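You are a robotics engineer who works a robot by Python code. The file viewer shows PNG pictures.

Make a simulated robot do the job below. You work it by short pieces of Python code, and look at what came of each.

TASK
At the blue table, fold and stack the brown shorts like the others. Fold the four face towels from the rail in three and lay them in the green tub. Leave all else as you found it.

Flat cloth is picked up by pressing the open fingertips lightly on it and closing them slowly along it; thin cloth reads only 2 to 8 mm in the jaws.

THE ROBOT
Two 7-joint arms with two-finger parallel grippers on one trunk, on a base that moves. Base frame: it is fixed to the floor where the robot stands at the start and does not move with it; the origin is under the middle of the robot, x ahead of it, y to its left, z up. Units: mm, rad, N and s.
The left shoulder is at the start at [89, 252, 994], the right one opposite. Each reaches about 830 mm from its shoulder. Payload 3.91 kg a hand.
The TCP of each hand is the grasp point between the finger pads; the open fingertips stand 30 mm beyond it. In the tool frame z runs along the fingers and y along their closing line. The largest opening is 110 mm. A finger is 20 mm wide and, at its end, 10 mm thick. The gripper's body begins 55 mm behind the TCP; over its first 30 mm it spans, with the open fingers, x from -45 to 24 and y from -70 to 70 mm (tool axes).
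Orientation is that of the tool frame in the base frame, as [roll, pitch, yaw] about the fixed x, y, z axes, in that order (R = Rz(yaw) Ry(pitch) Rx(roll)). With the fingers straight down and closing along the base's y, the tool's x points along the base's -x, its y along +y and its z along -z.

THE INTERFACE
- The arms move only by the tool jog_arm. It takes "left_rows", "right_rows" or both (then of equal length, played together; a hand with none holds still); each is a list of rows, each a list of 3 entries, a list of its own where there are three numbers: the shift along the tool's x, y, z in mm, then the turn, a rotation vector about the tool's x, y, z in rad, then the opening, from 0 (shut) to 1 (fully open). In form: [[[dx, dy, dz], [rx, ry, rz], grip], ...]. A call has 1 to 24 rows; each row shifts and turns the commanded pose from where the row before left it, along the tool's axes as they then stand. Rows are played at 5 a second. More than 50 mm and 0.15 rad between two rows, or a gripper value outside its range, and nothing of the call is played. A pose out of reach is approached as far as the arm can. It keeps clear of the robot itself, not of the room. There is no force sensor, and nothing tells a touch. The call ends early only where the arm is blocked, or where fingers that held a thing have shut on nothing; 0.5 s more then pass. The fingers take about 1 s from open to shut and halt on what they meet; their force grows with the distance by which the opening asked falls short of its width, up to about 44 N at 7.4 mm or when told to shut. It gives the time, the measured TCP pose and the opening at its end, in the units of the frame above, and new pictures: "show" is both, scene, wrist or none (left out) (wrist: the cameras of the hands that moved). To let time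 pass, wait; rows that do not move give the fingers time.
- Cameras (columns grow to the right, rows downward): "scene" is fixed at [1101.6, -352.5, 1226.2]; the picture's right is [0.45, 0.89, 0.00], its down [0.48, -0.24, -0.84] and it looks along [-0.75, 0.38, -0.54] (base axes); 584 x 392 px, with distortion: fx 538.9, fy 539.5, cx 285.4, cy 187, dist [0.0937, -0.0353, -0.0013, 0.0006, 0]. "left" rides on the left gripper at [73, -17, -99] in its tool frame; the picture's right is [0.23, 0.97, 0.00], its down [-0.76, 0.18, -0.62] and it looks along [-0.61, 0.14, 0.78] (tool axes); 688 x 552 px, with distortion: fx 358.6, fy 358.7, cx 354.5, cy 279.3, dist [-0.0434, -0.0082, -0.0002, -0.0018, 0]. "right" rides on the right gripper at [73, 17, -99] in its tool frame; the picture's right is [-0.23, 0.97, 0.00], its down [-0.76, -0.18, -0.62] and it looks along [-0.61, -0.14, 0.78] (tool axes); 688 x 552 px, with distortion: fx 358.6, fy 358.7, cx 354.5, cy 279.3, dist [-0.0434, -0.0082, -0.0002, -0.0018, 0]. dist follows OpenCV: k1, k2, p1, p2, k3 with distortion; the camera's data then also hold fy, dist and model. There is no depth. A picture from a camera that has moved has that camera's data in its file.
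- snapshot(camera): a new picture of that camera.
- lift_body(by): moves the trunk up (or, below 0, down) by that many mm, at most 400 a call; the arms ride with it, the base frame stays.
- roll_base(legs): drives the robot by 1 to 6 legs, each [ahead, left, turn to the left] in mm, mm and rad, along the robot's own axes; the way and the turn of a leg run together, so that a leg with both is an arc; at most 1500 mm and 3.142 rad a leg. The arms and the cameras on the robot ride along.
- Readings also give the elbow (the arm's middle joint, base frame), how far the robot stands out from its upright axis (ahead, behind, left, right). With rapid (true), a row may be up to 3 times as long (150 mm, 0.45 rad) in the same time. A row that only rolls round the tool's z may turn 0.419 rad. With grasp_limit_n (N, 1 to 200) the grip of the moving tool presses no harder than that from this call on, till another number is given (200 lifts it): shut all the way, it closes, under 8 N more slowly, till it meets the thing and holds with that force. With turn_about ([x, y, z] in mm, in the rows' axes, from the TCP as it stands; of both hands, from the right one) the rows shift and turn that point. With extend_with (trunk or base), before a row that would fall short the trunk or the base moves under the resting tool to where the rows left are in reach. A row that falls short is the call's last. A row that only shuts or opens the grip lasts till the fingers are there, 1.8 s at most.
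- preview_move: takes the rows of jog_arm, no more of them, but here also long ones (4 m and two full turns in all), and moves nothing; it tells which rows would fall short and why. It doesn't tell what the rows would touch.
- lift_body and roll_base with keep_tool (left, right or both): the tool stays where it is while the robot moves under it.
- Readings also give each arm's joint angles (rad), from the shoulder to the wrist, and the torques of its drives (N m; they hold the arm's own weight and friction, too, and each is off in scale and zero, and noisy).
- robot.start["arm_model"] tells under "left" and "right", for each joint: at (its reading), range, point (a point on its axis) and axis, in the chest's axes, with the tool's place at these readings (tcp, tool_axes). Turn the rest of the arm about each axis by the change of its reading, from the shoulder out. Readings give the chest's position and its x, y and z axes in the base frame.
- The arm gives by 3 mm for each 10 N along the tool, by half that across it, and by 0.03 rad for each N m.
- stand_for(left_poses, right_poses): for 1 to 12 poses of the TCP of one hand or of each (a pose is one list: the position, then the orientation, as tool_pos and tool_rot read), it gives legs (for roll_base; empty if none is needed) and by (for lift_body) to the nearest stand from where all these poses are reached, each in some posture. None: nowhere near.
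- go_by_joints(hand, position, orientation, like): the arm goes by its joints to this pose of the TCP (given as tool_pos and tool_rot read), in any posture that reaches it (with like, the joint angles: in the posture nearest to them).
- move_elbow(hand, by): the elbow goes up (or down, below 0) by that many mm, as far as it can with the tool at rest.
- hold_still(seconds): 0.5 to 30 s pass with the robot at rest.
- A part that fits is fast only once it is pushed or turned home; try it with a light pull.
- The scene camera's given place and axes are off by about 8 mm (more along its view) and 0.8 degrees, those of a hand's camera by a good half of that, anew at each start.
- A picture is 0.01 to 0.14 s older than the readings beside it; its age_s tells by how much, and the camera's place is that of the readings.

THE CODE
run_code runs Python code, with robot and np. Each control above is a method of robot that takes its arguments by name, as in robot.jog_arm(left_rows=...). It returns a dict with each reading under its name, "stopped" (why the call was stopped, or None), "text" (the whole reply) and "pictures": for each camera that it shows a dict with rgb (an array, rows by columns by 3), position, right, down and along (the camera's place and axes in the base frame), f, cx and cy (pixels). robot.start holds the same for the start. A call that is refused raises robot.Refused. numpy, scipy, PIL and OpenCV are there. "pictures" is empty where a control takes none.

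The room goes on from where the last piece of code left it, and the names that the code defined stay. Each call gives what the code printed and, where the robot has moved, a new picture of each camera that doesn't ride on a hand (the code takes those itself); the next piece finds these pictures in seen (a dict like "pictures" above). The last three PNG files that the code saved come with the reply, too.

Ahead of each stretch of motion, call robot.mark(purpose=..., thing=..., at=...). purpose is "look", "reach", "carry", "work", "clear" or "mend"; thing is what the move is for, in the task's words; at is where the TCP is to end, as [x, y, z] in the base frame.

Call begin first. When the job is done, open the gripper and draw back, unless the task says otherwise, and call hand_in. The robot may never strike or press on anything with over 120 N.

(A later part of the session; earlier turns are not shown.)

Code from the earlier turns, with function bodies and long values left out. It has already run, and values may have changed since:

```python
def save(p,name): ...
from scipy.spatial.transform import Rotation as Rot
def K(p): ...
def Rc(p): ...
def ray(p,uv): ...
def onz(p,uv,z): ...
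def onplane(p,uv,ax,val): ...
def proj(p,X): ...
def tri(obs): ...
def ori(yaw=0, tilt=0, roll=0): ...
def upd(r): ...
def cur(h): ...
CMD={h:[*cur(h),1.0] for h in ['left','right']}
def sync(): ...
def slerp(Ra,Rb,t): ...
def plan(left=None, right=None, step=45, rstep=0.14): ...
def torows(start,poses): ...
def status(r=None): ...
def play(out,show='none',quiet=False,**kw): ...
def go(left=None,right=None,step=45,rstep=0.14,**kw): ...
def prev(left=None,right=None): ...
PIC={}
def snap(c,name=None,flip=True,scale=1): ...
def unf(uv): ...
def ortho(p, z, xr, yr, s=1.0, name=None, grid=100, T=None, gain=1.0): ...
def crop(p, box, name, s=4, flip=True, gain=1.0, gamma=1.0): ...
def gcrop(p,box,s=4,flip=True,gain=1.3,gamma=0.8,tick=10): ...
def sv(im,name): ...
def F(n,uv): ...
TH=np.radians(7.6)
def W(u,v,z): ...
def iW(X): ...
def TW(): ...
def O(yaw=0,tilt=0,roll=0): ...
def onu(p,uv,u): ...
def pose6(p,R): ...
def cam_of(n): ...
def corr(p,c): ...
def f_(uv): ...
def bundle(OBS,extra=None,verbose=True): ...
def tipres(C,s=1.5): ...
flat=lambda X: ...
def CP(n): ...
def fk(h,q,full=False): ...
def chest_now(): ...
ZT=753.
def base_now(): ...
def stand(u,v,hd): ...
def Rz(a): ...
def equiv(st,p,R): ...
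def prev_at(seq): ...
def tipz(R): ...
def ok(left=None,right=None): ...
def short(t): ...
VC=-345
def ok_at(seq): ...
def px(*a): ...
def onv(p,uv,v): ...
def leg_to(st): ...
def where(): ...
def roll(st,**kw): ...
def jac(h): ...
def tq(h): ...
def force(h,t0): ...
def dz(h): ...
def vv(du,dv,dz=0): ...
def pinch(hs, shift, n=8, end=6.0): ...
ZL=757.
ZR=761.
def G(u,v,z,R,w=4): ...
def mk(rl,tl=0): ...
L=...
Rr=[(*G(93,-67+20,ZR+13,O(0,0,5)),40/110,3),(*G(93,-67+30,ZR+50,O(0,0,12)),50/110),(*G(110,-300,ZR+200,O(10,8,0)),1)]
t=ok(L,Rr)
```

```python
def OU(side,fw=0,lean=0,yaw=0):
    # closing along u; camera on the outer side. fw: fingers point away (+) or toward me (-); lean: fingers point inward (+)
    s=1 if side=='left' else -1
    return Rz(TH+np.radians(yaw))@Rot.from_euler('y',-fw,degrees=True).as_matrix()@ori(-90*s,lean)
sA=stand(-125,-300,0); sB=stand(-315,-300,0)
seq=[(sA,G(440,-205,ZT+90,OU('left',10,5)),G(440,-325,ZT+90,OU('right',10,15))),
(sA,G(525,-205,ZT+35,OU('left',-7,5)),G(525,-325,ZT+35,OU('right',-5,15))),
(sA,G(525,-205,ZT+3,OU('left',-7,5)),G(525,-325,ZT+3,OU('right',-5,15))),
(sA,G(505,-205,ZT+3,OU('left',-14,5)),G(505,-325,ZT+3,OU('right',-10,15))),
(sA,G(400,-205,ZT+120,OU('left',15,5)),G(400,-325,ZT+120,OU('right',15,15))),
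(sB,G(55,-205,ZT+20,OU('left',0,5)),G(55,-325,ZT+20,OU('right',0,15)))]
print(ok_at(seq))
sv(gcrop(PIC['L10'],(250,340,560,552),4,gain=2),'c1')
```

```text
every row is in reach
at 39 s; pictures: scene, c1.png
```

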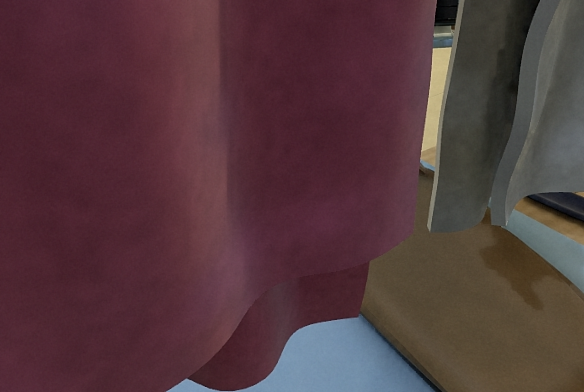

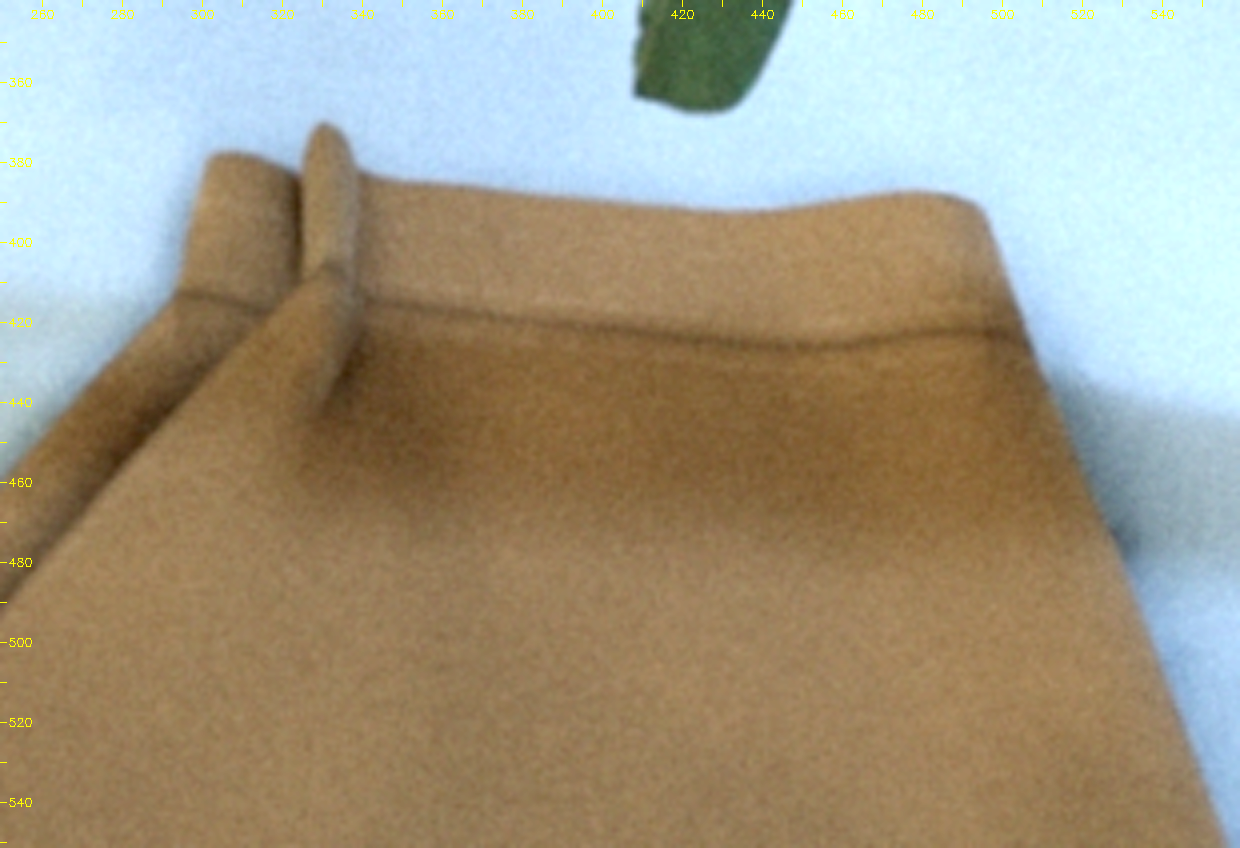

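```python
def legs_to(*sts):
    b,a=base_now(); out=[]
    for st in sts:
        d=Rz(-a)@(st[0]-b); th=st[1]-a
        if abs(th)>1e-4:
            V=np.array([[np.sin(th),-(1-np.cos(th))],[1-np.cos(th),np.sin(th)]])/th; d=np.linalg.solve(V,d[:2])
        out.append([float(d[0]),float(d[1]),float(th)]); b,a=st
    return out
def roll(*sts,**kw):
    r=upd(robot.roll_base(legs=legs_to(*sts),**kw))
    if r['stopped']: print(r['text'])
    sync(); where(); print('t',r['time_s'],'stopped',r['stopped'],r['left_width'],r['right_width']); return r
robot.mark(purpose='reach',thing='waistband of the brown shorts',at=G(525,-190,ZL,OU('left',-7,5))[0].tolist())
g0=56/110
L=[(*equiv(sA,*G(420,-205,ZT+90,OU('left',10,5))),g0)];Rr=[(*equiv(sA,*G(420,-330,ZT+90,OU('right',10,15))),g0)]
t=ok(L,Rr);print(t)
go(L,Rr)
roll(stand(-235,-230,-6),sA)
snap('left','L11',scale=1.3);snap('right','R11',scale=1.3)
a=ortho(CP('L11'),ZT+12,(200,650),(-450,50),1.3,None,grid=50,T=TW(),gain=1.8)
b=ortho(CP('R11'),ZT+12,(200,650),(-450,50),1.3,None,grid=50,T=TW(),gain=1.4)
sv(np.hstack([a,b]),'c1')
```

```text
every row is in reach
left [720.   93.7 875.1] err [0.3 0.7 0.2] rot err 0.007 w 57.0 q [2.27, 0.53, -1.46, 1.79, 1.52, -1.57, -0.32] elb [666.1, 423.0, 1018.8]
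right [678.5 -35.  875.3] err [ 0.1  0.9 -0.3] rot err 0.005 w 56.0 q [2.22, 0.45, -1.41, 1.75, 1.52, -1.44, -0.29] elb [444.3, -310.0, 1004.8]
t 41.7 base [175.9, 165.3, -0.311] chest [244.0, 143.2, 1006.0] trunk [-253.0, 261.0] stopped None
stand [-124.9 -298.9] heading 0.8
left tcp [ 413.8 -197.1  875.1] tip [ 419.  -199.4  845.7] elbow [ 259.2   98.6 1019.1]
right tcp [ 414.5 -332.3  875.2] tip [ 419.4 -324.7  846.6] elbow [ 277.5 -666.5 1004.9]
t 45.1 stopped None 57.0 56.0
at 45 s; pictures: scene, L11.png, R11.png, c1.png
```

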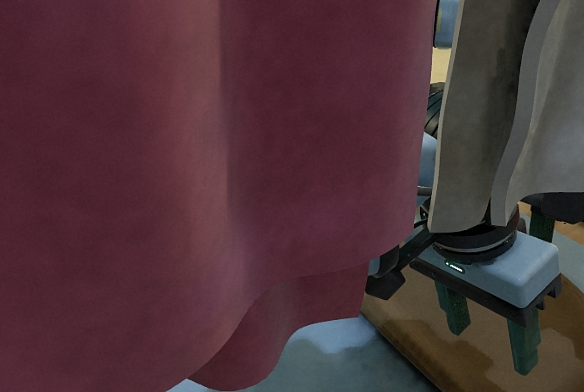

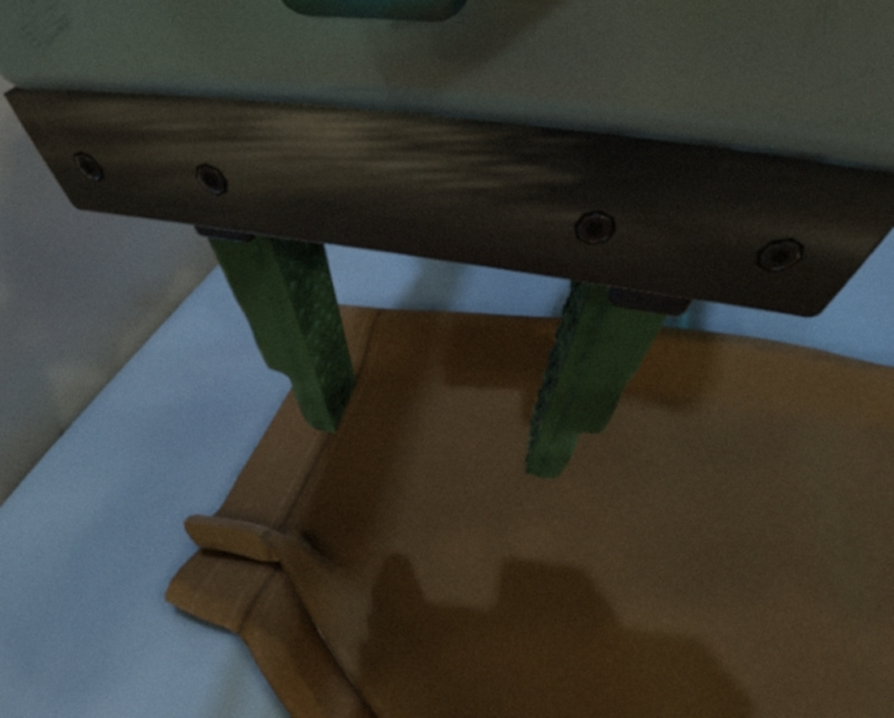

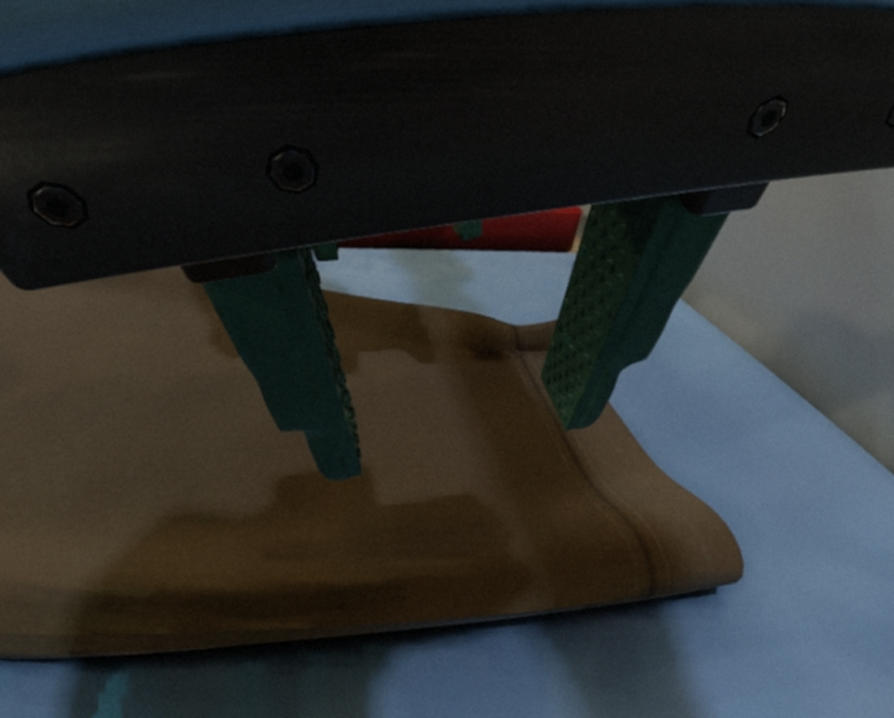

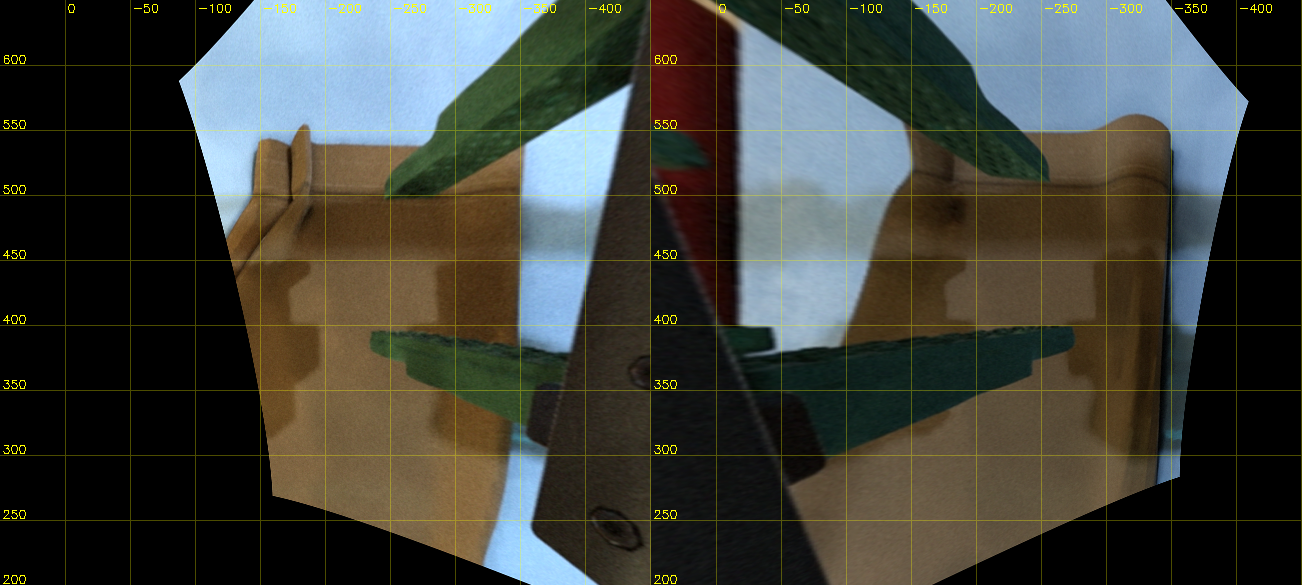

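```python
RL=OU('left',-7,5);RR=OU('right',-6,13)
L=[(*G(495,-212,ZL+42,OU('left',3,5),56),g0),(*G(524,-212,ZL+30,RL,56),g0),(*G(526,-210,ZL+10,RL,56),g0),(*G(526,-184,ZL+8,RL,56),g0,2),(*G(522,-187,ZL+4,RL,56),g0)]
Rr=[(*G(500,-325,ZR+46,OU('right',3,13),56),g0),(*G(530,-322,ZR+36,RR,56),g0),(*G(530,-320,ZR+20,RR,56),g0),(*G(530,-320,ZR+8,RR,56),g0,2),(*G(530,-320,ZR+4,RR,56),g0)]
print(ok(L,Rr))
go(L,Rr,quiet=True)
def touch(hs,lag=2.0,maxd=12,step=2.5,verbose=True):
    d={h:0 for h in hs}
    while True:
        w={h:[(CMD[h][0]-np.array([0,0,step]),None,None)] for h in hs if dz(h)<lag and d[h]<maxd}
        if verbose: print({h:(round(d[h],1),round(float(dz(h)),1)) for h in hs})
        if not w: break
        go(quiet=True,**w)
        for h in w: d[h]+=step
    return d
touch(['left','right']);where()
snap('left','L12',scale=1.3);snap('right','R12',scale=1.3)
```

```text
every row is in reach
{'left': (0, 0.2), 'right': (0, 0.7)}
{'left': (2.5, -0.1), 'right': (2.5, 0.9)}
{'left': (5.0, 0.9), 'right': (5.0, 1.9)}
{'left': (7.5, 3.2), 'right': (7.5, 4.2)}
stand [-124.5 -299.3] heading 0.8
left tcp [ 525.1 -184.7  791.5] tip [ 521.6 -187.4  761.8] elbow [289.5   0.7 977. ]
right tcp [ 532.9 -326.4  796.7] tip [ 529.9 -319.7  767.6] elbow [ 297.6 -544.   973.1]
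at 49 s; pictures: scene, L12.png, R12.png
```

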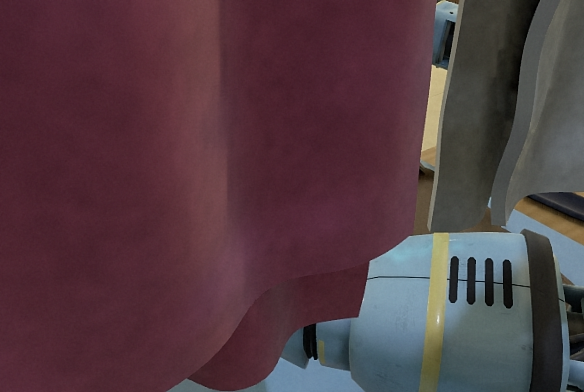

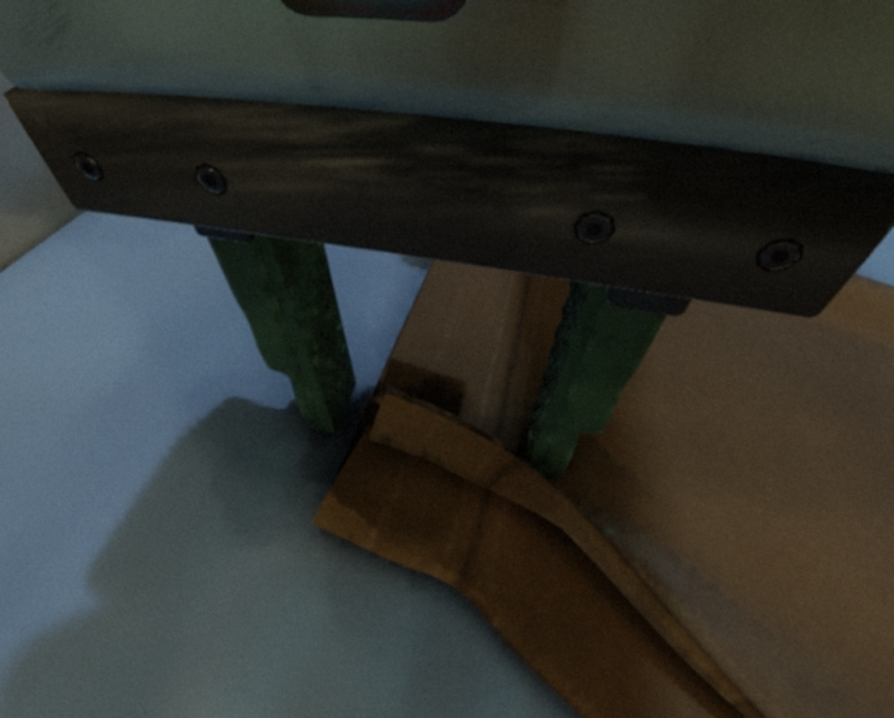

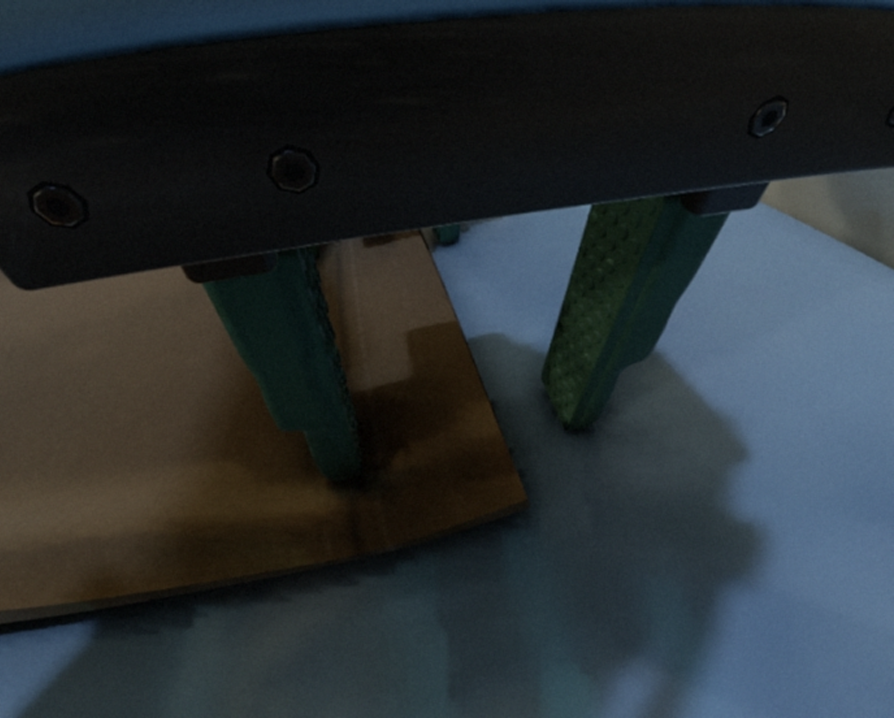

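```python
out={'left':[],'right':[]}
n=9
for k in range(1,n+1):
    t=k/n; w=56+(11-56)*t
    out['left'].append((*G(522-21*t,-187,ZL-3,OU('left',-7-7*t,5),w),w/110))
    out['right'].append((*G(530-22*t,-320,ZR-2,OU('right',-6-6*t,13),w),w/110))
for h in out: out[h]+=[(out[h][-1][0],out[h][-1][1],0.)]*2
r=robot.preview_move(**{h+'_rows':torows(CMD[h],out[h]) for h in out});print(r['text'])
if 'every' in r['text']:
    play(out);where()
    snap('left','L13',scale=1.3);snap('right','R13',scale=1.3)
```

```text
every row is in reach
left [955.9 118.2 793.1] err [-0.3 -2.3  6.2] rot err 0.008 w 10.2 q [2.13, 0.2, -1.48, 0.86, 1.69, -1.72, -0.9] elb [717.0, 267.0, 973.9]
right [980.5 -19.4 797.6] err [-0.3  0.5  5.2] rot err 0.008 w 8.6 q [2.11, 0.07, -1.4, 0.76, 1.7, -1.62, -0.85] elb [794.9, -262.1, 968.9]
t 52.1 base [344.2, -77.1, 0.146] chest [413.1, -68.3, 1006.9] trunk [-253.0, 261.0] stopped None
stand [-124.5 -299.3] heading 0.8
left tcp [ 507.7 -186.6  793.1] tip [ 500.5 -189.4  764.1] elbow [290.6  -7.5 973.9]
right tcp [ 513.9 -326.2  797.6] tip [ 507.8 -319.3  769. ] elbow [ 297.8 -542.2  968.9]
at 52 s; pictures: scene, L13.png, R13.png
```

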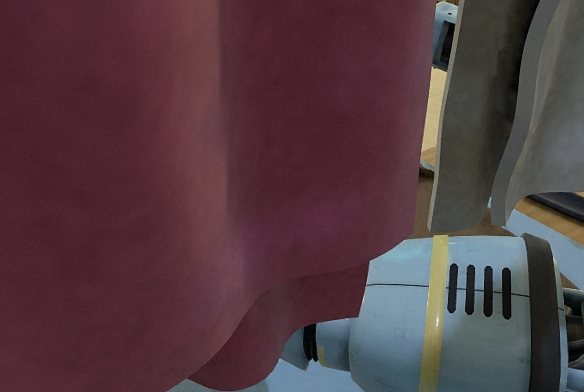

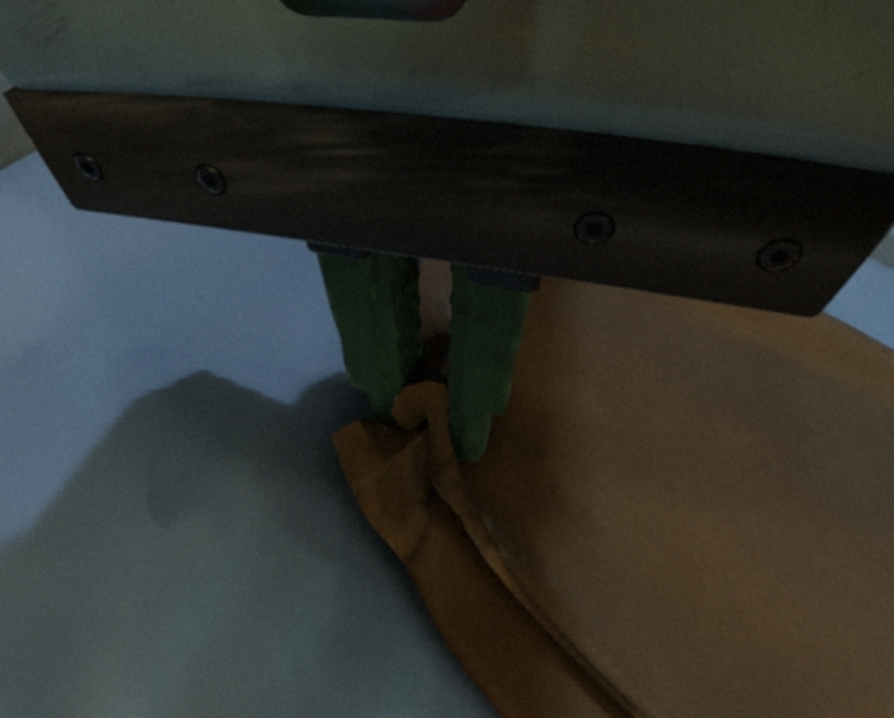

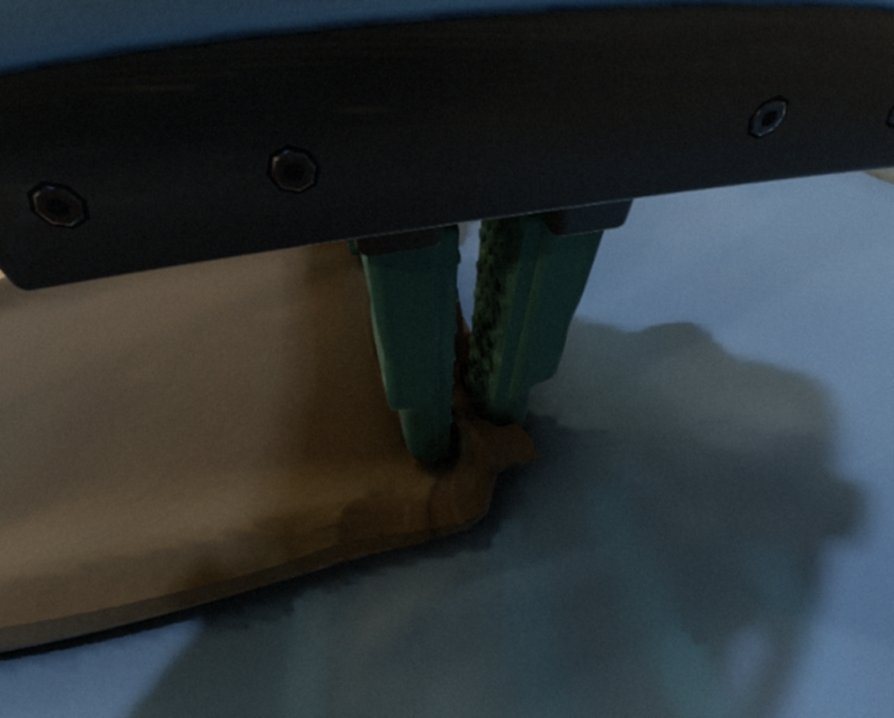

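```python
robot.mark(purpose='work',thing='brown shorts',at=G(55,-189,ZL+20,OU('left',0,5))[0].tolist())
WP=[(487,22,-3),(450,65,10),(400,125,14)]
L=[(*G(u,-189,ZL+h,OU('left',f,5)),0) for u,h,f in WP];Rr=[(*G(u+7,-320,ZR+h,OU('right',f,13)),0) for u,h,f in WP]
go(L,Rr,step=25,rstep=0.1);where()
snap('left','L14',scale=1.3);snap('right','R14',scale=1.3)
```

```text
left [842.4 103.2 913.6] err [ 0.4  0.  -0.4] rot err 0.005 w 9.3 q [2.33, 0.59, -1.41, 1.91, 1.54, -1.61, -0.27] elb [659.0, 383.9, 1037.1]
right [868.3 -35.6 918.6] err [ 0.7 -0.6 -0.1] rot err 0.002 w 8.0 q [2.31, 0.44, -1.39, 1.81, 1.53, -1.5, -0.2] elb [790.9, -383.2, 1034.1]
t 54.5 base [344.2, -77.0, 0.146] chest [414.4, -68.1, 1005.2] trunk [-253.0, 261.0] stopped None
stand [-124.5 -299.2] heading 0.8
left tcp [ 393.2 -186.4  913.6] tip [ 400.3 -189.   884.6] elbow [ 248.5  116.  1037.1]
right tcp [ 400.5 -327.4  918.6] tip [ 407.6 -320.8  890.2] elbow [ 277.8 -661.8 1034.1]
at 55 s; pictures: scene, L14.png, R14.png
```

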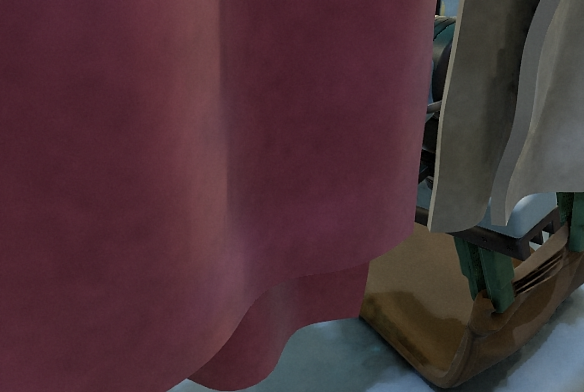

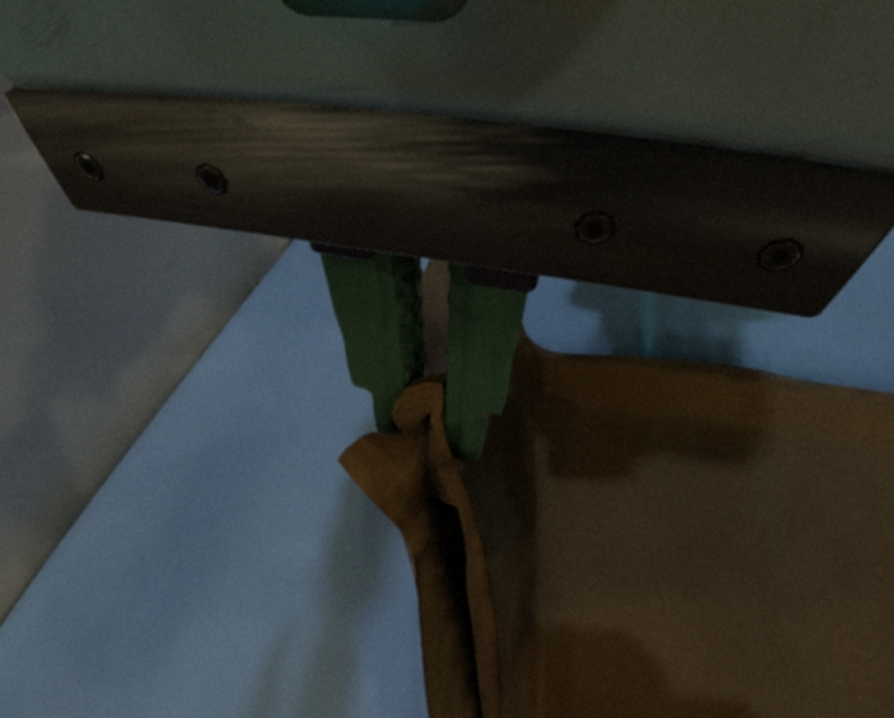

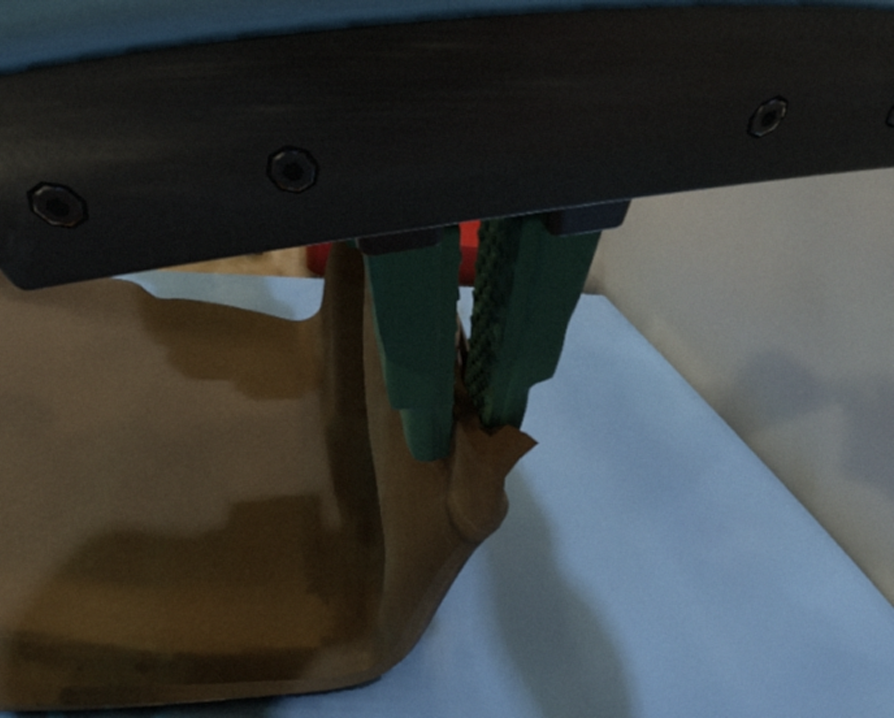

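```python
b,a=base_now()
roll((b+vv(-230,0),a))
WP=[(125,95,18),(85,55,24),(62,24,27)]
L=[(*G(u,-189,ZL+h,OU('left',f,5),9),0) for u,h,f in WP];Rr=[(*G(u+7,-320,ZR+h,OU('right',f,13),9),0) for u,h,f in WP]
t=ok(L,Rr);print(t)
if 'every' in t:
    go(L,Rr,step=25,rstep=0.1);where()
snap('left','L15',scale=1.3);snap('right','R15',scale=1.3)
a=ortho(CP('L15'),ZT+12,(-50,400),(-450,50),1.3,None,grid=50,T=TW(),gain=1.8)
b=ortho(CP('R15'),ZT+12,(-50,400),(-450,50),1.3,None,grid=50,T=TW(),gain=1.4)
sv(np.hstack([a,b]),'c1')
```

```text
stand [-357.3 -300. ] heading 0.5
left tcp [ 163.4 -186.5  913.5] tip [ 170.6 -189.2  884.5] elbow [  19.6  116.4 1037. ]
right tcp [ 170.5 -326.9  919.2] tip [ 177.6 -320.2  890.8] elbow [  48.  -661.2 1034. ]
t 56.7 stopped None 9.3 8.0
every row is in reach
left [500.1  57.6 814. ] err [-0.6 -0.1  0.4] rot err 0.002 w 9.3 q [2.17, 0.66, -1.59, 2.49, 1.05, -1.59, 0.23] elb [419.8, 371.9, 985.0]
right [525.7 -80.4 818.7] err [-0.8  0.1  0.4] rot err 0.005 w 8.3 q [2.18, 0.46, -1.59, 2.37, 1.03, -1.5, 0.31] elb [562.9, -419.9, 987.0]
t 58.9 base [113.1, -108.6, 0.142] chest [186.2, -97.5, 1006.0] trunk [-252.0, 262.0] stopped None
stand [-357.7 -299.9] heading 0.5
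left tcp [  47.9 -186.4  814. ] tip [  61.4 -189.1  787.4] elbow [  9.8 135.8 985. ]
right tcp [  55.  -326.5  818.7] tip [  68.1 -319.8  792.6] elbow [  47. -668.  987.]
at 59 s; pictures: scene, L15.png, R15.png, c1.png
```

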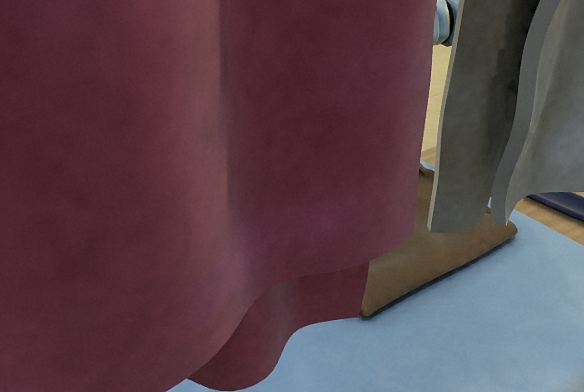

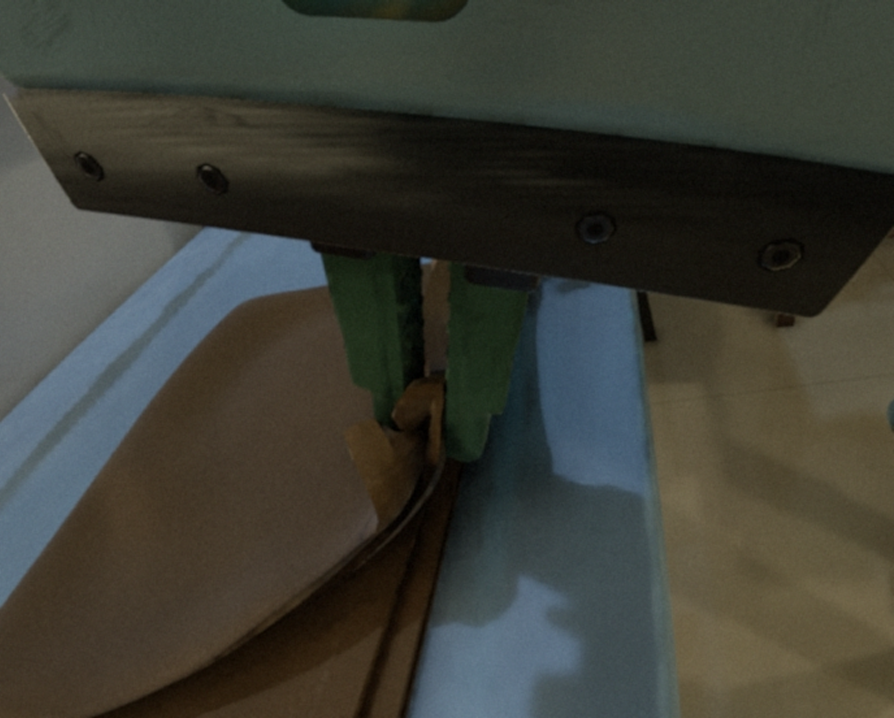

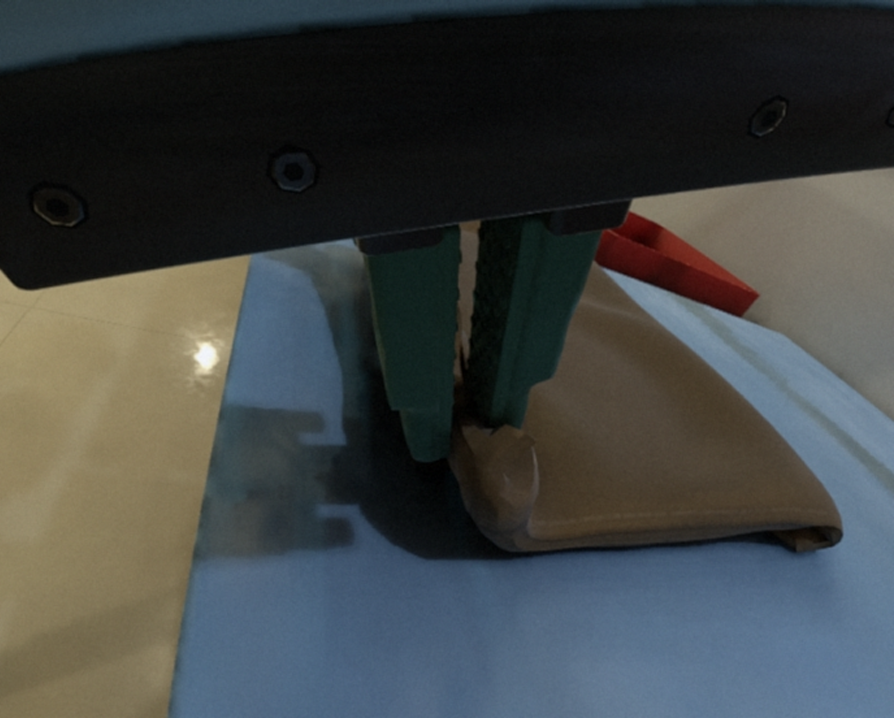

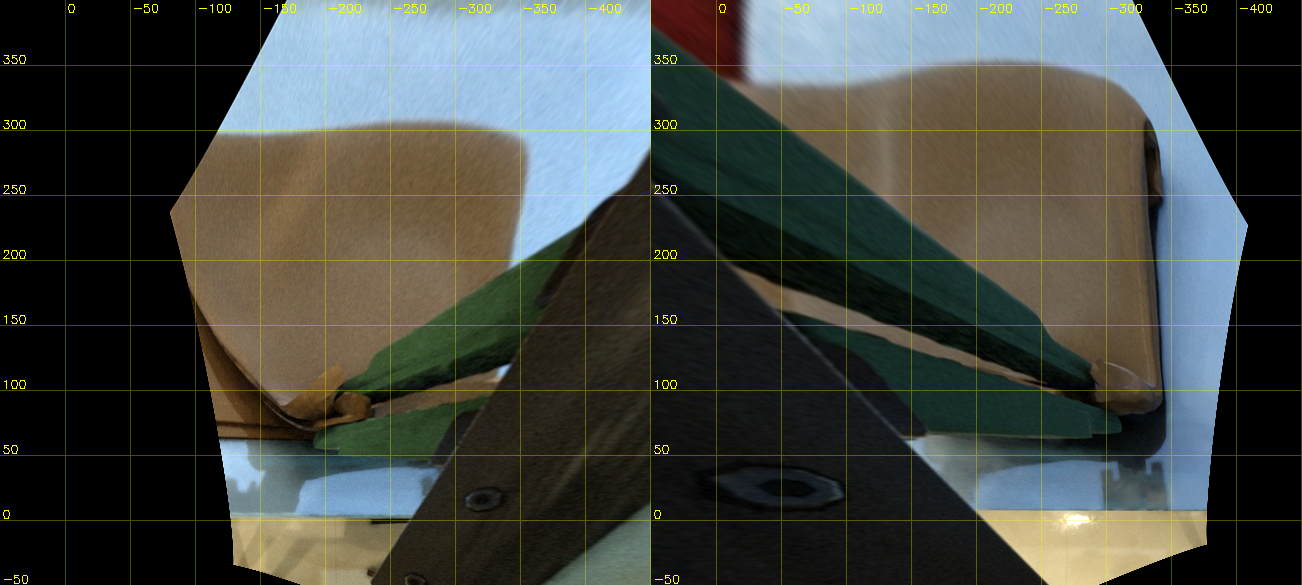

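```python
robot.mark(purpose='clear',thing='brown shorts',at=G(170,-110,ZL+150,OU('left',10,5))[0].tolist())
WP=[(57,16,22,9,1),(38,11,14,45,3),(8,18,2,45,2),(5,60,0,50,1)]
L=[(*G(u,-189,ZL+h,OU('left',f,5),w),w/110 if w>10 else 0,n) for u,h,f,w,n in WP];Rr=[(*G(u+7,-320,ZR+h,OU('right',f,13),w),w/110 if w>10 else 0,n) for u,h,f,w,n in WP]
L.append((*G(150,-110,ZL+160,OU('left',3,0)),80/110));Rr.append((*G(170,-320,ZR+160,OU('right',3,5)),80/110))
t=ok(L,Rr);print(t)
if 'every' in t:
    go(L,Rr,step=35,rstep=0.12);where()
    snap('left','L16',scale=1.3);snap('right','R16',scale=1.3)
    a=ortho(CP('L16'),ZT+20,(-50,400),(-450,50),1.3,None,grid=50,T=TW(),gain=1.8)
    b=ortho(CP('R16'),ZT+20,(-50,400),(-450,50),1.3,None,grid=50,T=TW(),gain=1.4)
    sv(np.hstack([a,b]),'c1')
```

```text
every row is in reach
left [589.1 146.7 947.1] err [-0.6  0.1 -0.3] rot err 0.004 w 80.3 q [2.41, 0.71, -1.41, 1.84, 1.76, -1.79, -0.42] elb [401.0, 384.0, 1056.1]
right [637.2 -61.7 952.1] err [-0.4 -0.2 -0.1] rot err 0.003 w 80.3 q [2.39, 0.3, -1.37, 1.57, 1.73, -1.72, -0.26] elb [564.0, -369.9, 1060.1]
t 62.4 base [113.0, -108.6, 0.142] chest [186.2, -97.5, 1005.6] trunk [-252.0, 262.0] stopped None
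stand [-357.8 -299.9] heading 0.5
left tcp [ 147.9 -109.8  947.1] tip [ 149.4 -109.9  917.1] elbow [  -7.2  150.3 1056.1]
right tcp [ 168.  -322.8  952.1] tip [ 169.5 -320.1  922.3] elbow [  54.7 -618.6 1060.1]
at 62 s; pictures: scene, L16.png, R16.png, c1.png
```

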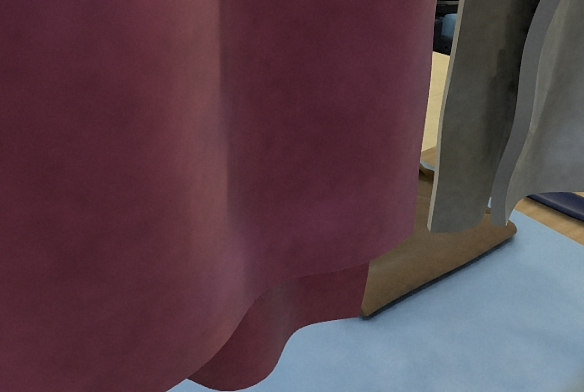

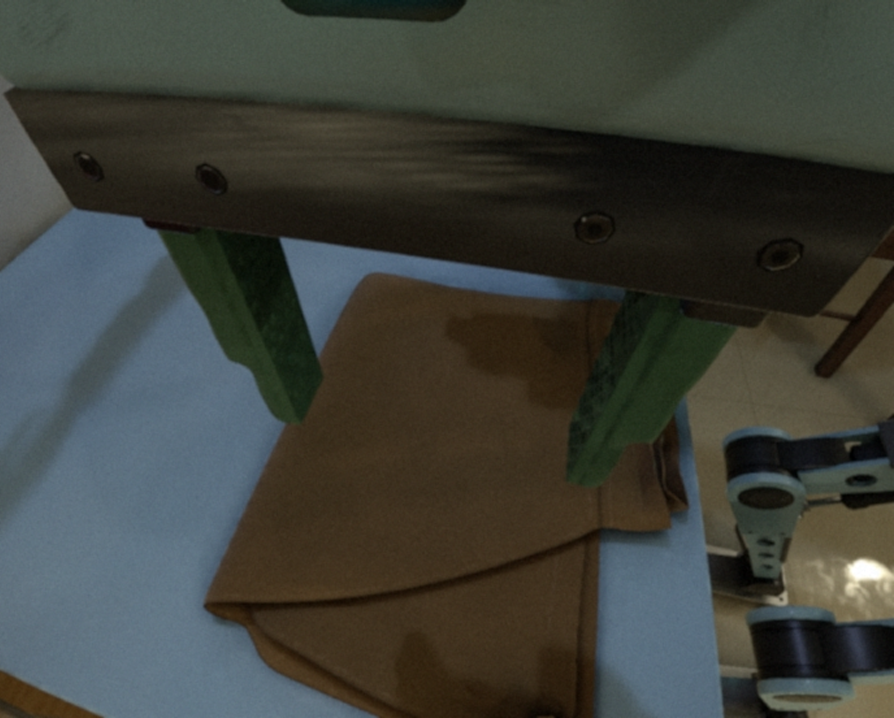

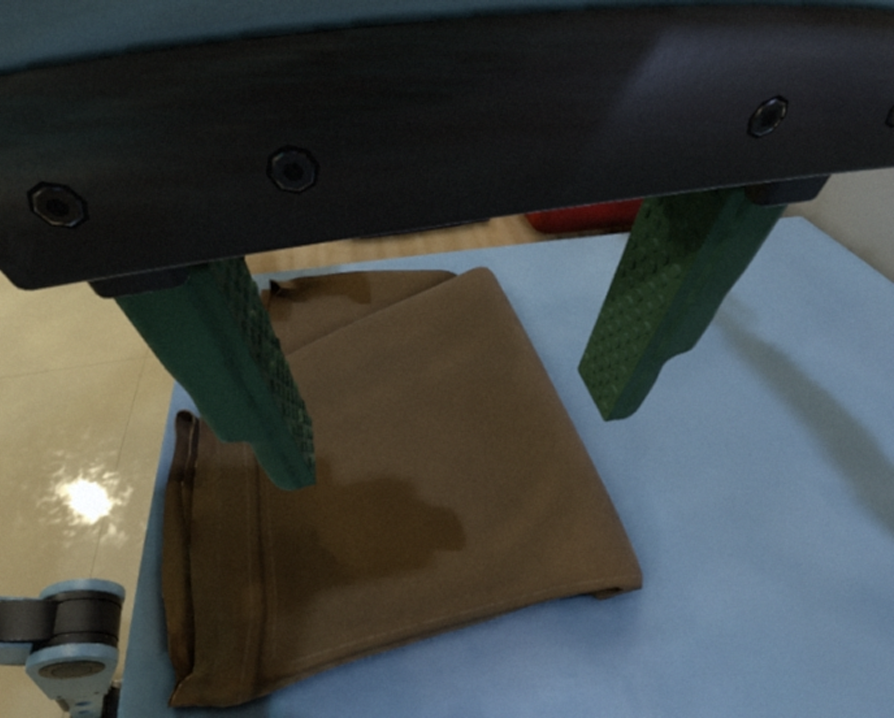

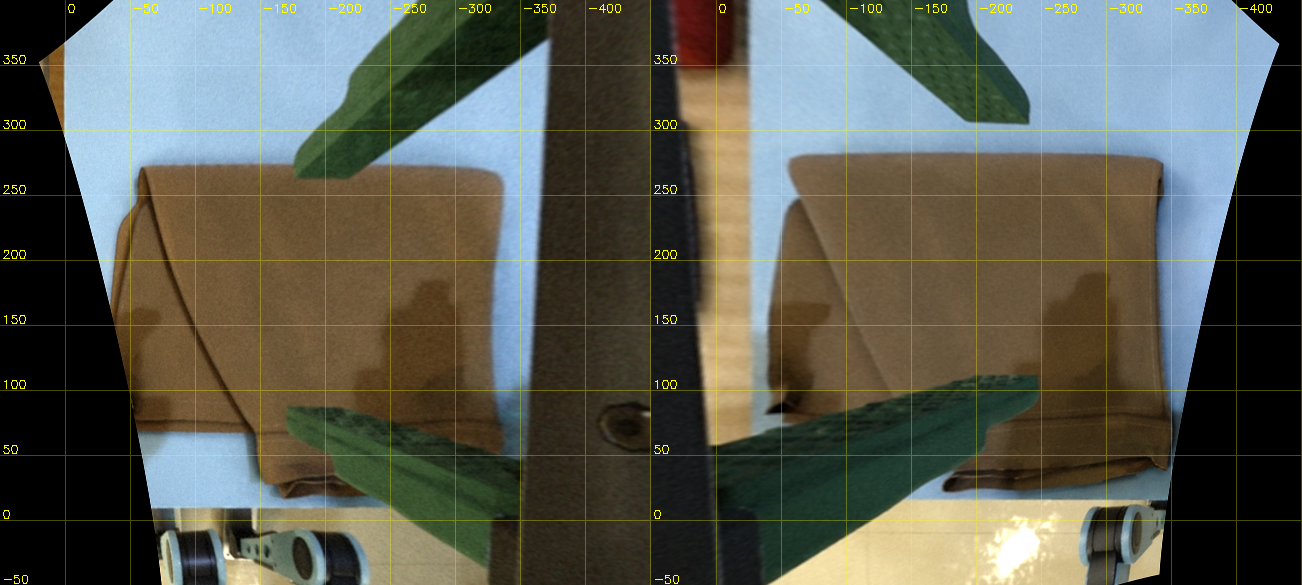

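```python
robot.mark(purpose='reach',thing='folded brown shorts',at=G(250,-95,ZL,OU('left',-10,0))[0].tolist())
g0=64/110
RL=OU('left',-10,0);RR=OU('right',-10,5)
L=[(*G(244,-95,ZL+50,RL,64),g0),(*G(249,-95,ZL+18,RL,64),g0),(*G(249,-95,ZL+4,RL,64),g0)]
Rr=[(*G(251,-300,ZR+50,RR,64),g0),(*G(256,-300,ZR+18,RR,64),g0),(*G(256,-300,ZR+4,RR,64),g0)]
t=ok(L+[(*G(228,-95,ZL,OU('left',-17,0),20),g0)],Rr+[(*G(235,-300,ZR,OU('right',-17,5),20),g0)]);print(t)
if 'every' in t:
    go(L,Rr,quiet=True)
    touch(['left','right']);where()
    snap('left','L17',scale=1.3);snap('right','R17',scale=1.3)
```

```text
every row is in reach
{'left': (0, -0.0), 'right': (0, -0.3)}
{'left': (2.5, -0.1), 'right': (2.5, 0.4)}
{'left': (5.0, 0.8), 'right': (5.0, 2.0)}
{'left': (7.5, 3.1), 'right': (5.0, 1.9)}
{'left': (7.5, 3.1), 'right': (7.5, 4.2)}
stand [-357.7 -299.9] heading 0.5
left tcp [253.3 -94.9 792.9] tip [248.3 -95.  763.3] elbow [ 36.8  86.9 980.9]
right tcp [ 260.4 -302.6  798.8] tip [ 255.3 -300.   769.3] elbow [  67.6 -529.6  978.9]
at 66 s; pictures: scene, L17.png, R17.png
```

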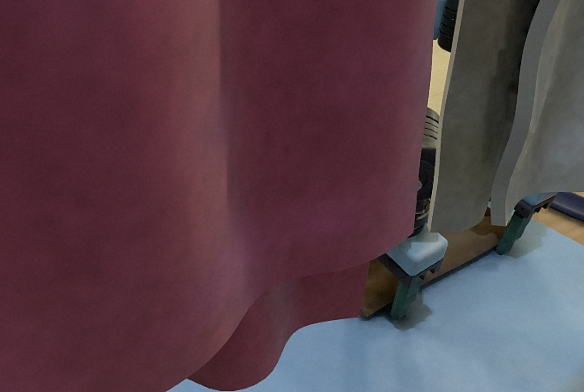

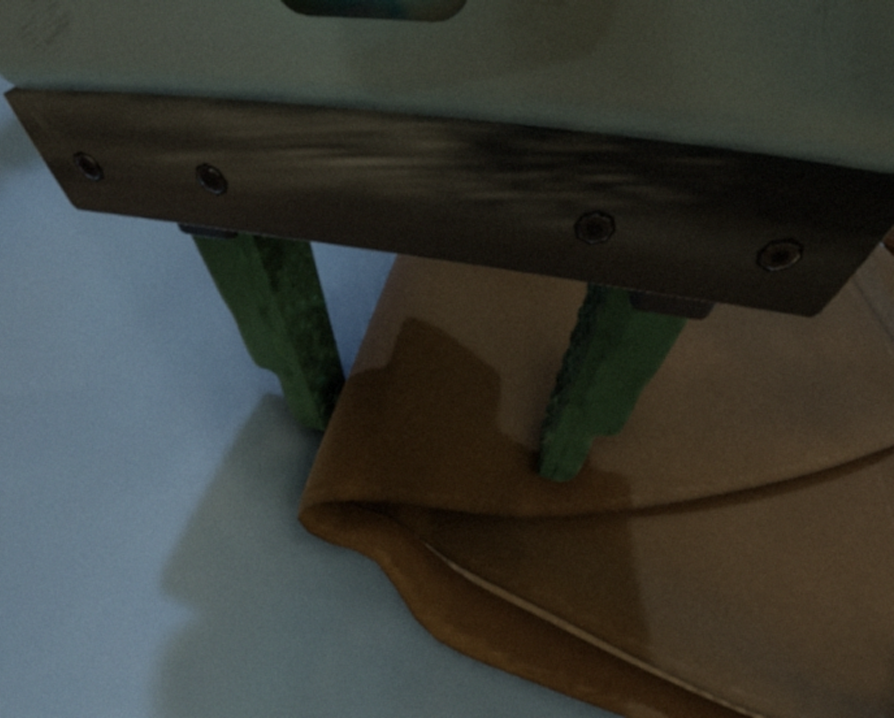

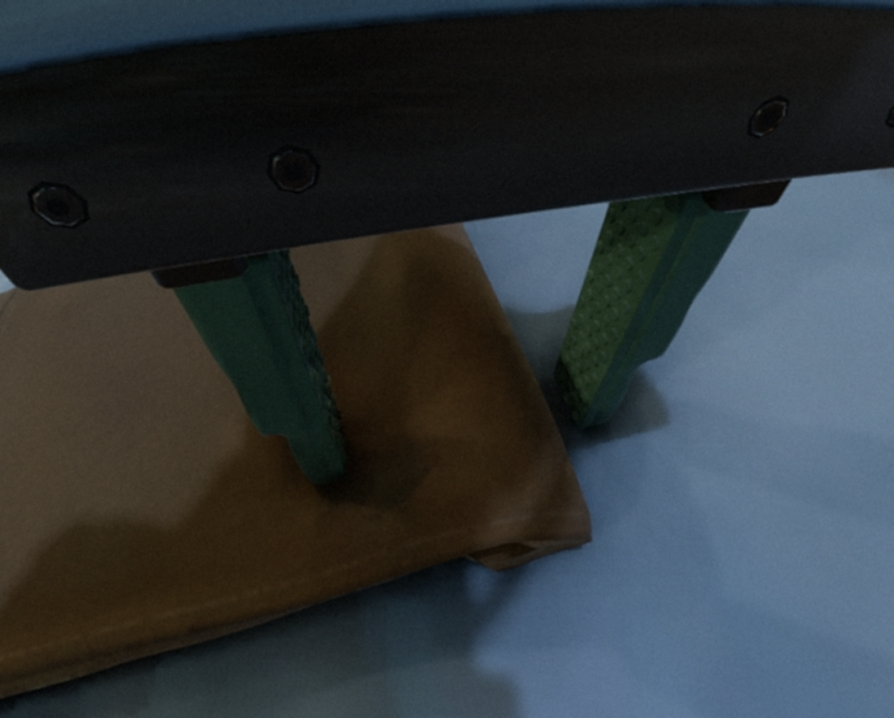

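```python
out={'left':[],'right':[]}
n=10
for k in range(1,n+1):
    t=k/n; w=64+(14-64)*t
    out['left'].append((*G(249-20*t,-95,ZL-2,OU('left',-10-4*t,0),w),w/110))
    out['right'].append((*G(256-20*t,-300,ZR-1,OU('right',-10-4*t,5),w),w/110))
for h in out: out[h]+=[(out[h][-1][0],out[h][-1][1],0.)]*2
play(out);where()
snap('left','L18',scale=1.3);snap('right','R18',scale=1.3)
```

```text
left [674.1 172.3 794.3] err [-0.6 -0.8  6.8] rot err 0.006 w 8.3 q [2.14, 0.5, -1.52, 1.25, 1.69, -1.75, -0.82] elb [450.9, 329.1, 978.0]
right [708.1 -31.8 799.9] err [-1.  -0.   6.7] rot err 0.013 w 13.1 q [2.13, 0.05, -1.46, 0.92, 1.7, -1.7, -0.68] elb [566.1, -285.1, 974.0]
t 69.1 base [113.1, -108.6, 0.142] chest [185.1, -97.7, 1005.6] trunk [-252.0, 262.0] stopped None
stand [-357.7 -299.9] heading 0.5
left tcp [235.5 -95.7 794.3] tip [228.2 -95.8 765.2] elbow [ 35.   89.3 978. ]
right tcp [ 242.2 -302.5  799.9] tip [ 235.  -299.7  770.9] elbow [  68.  -534.8  974. ]
at 69 s; pictures: scene, L18.png, R18.png
```

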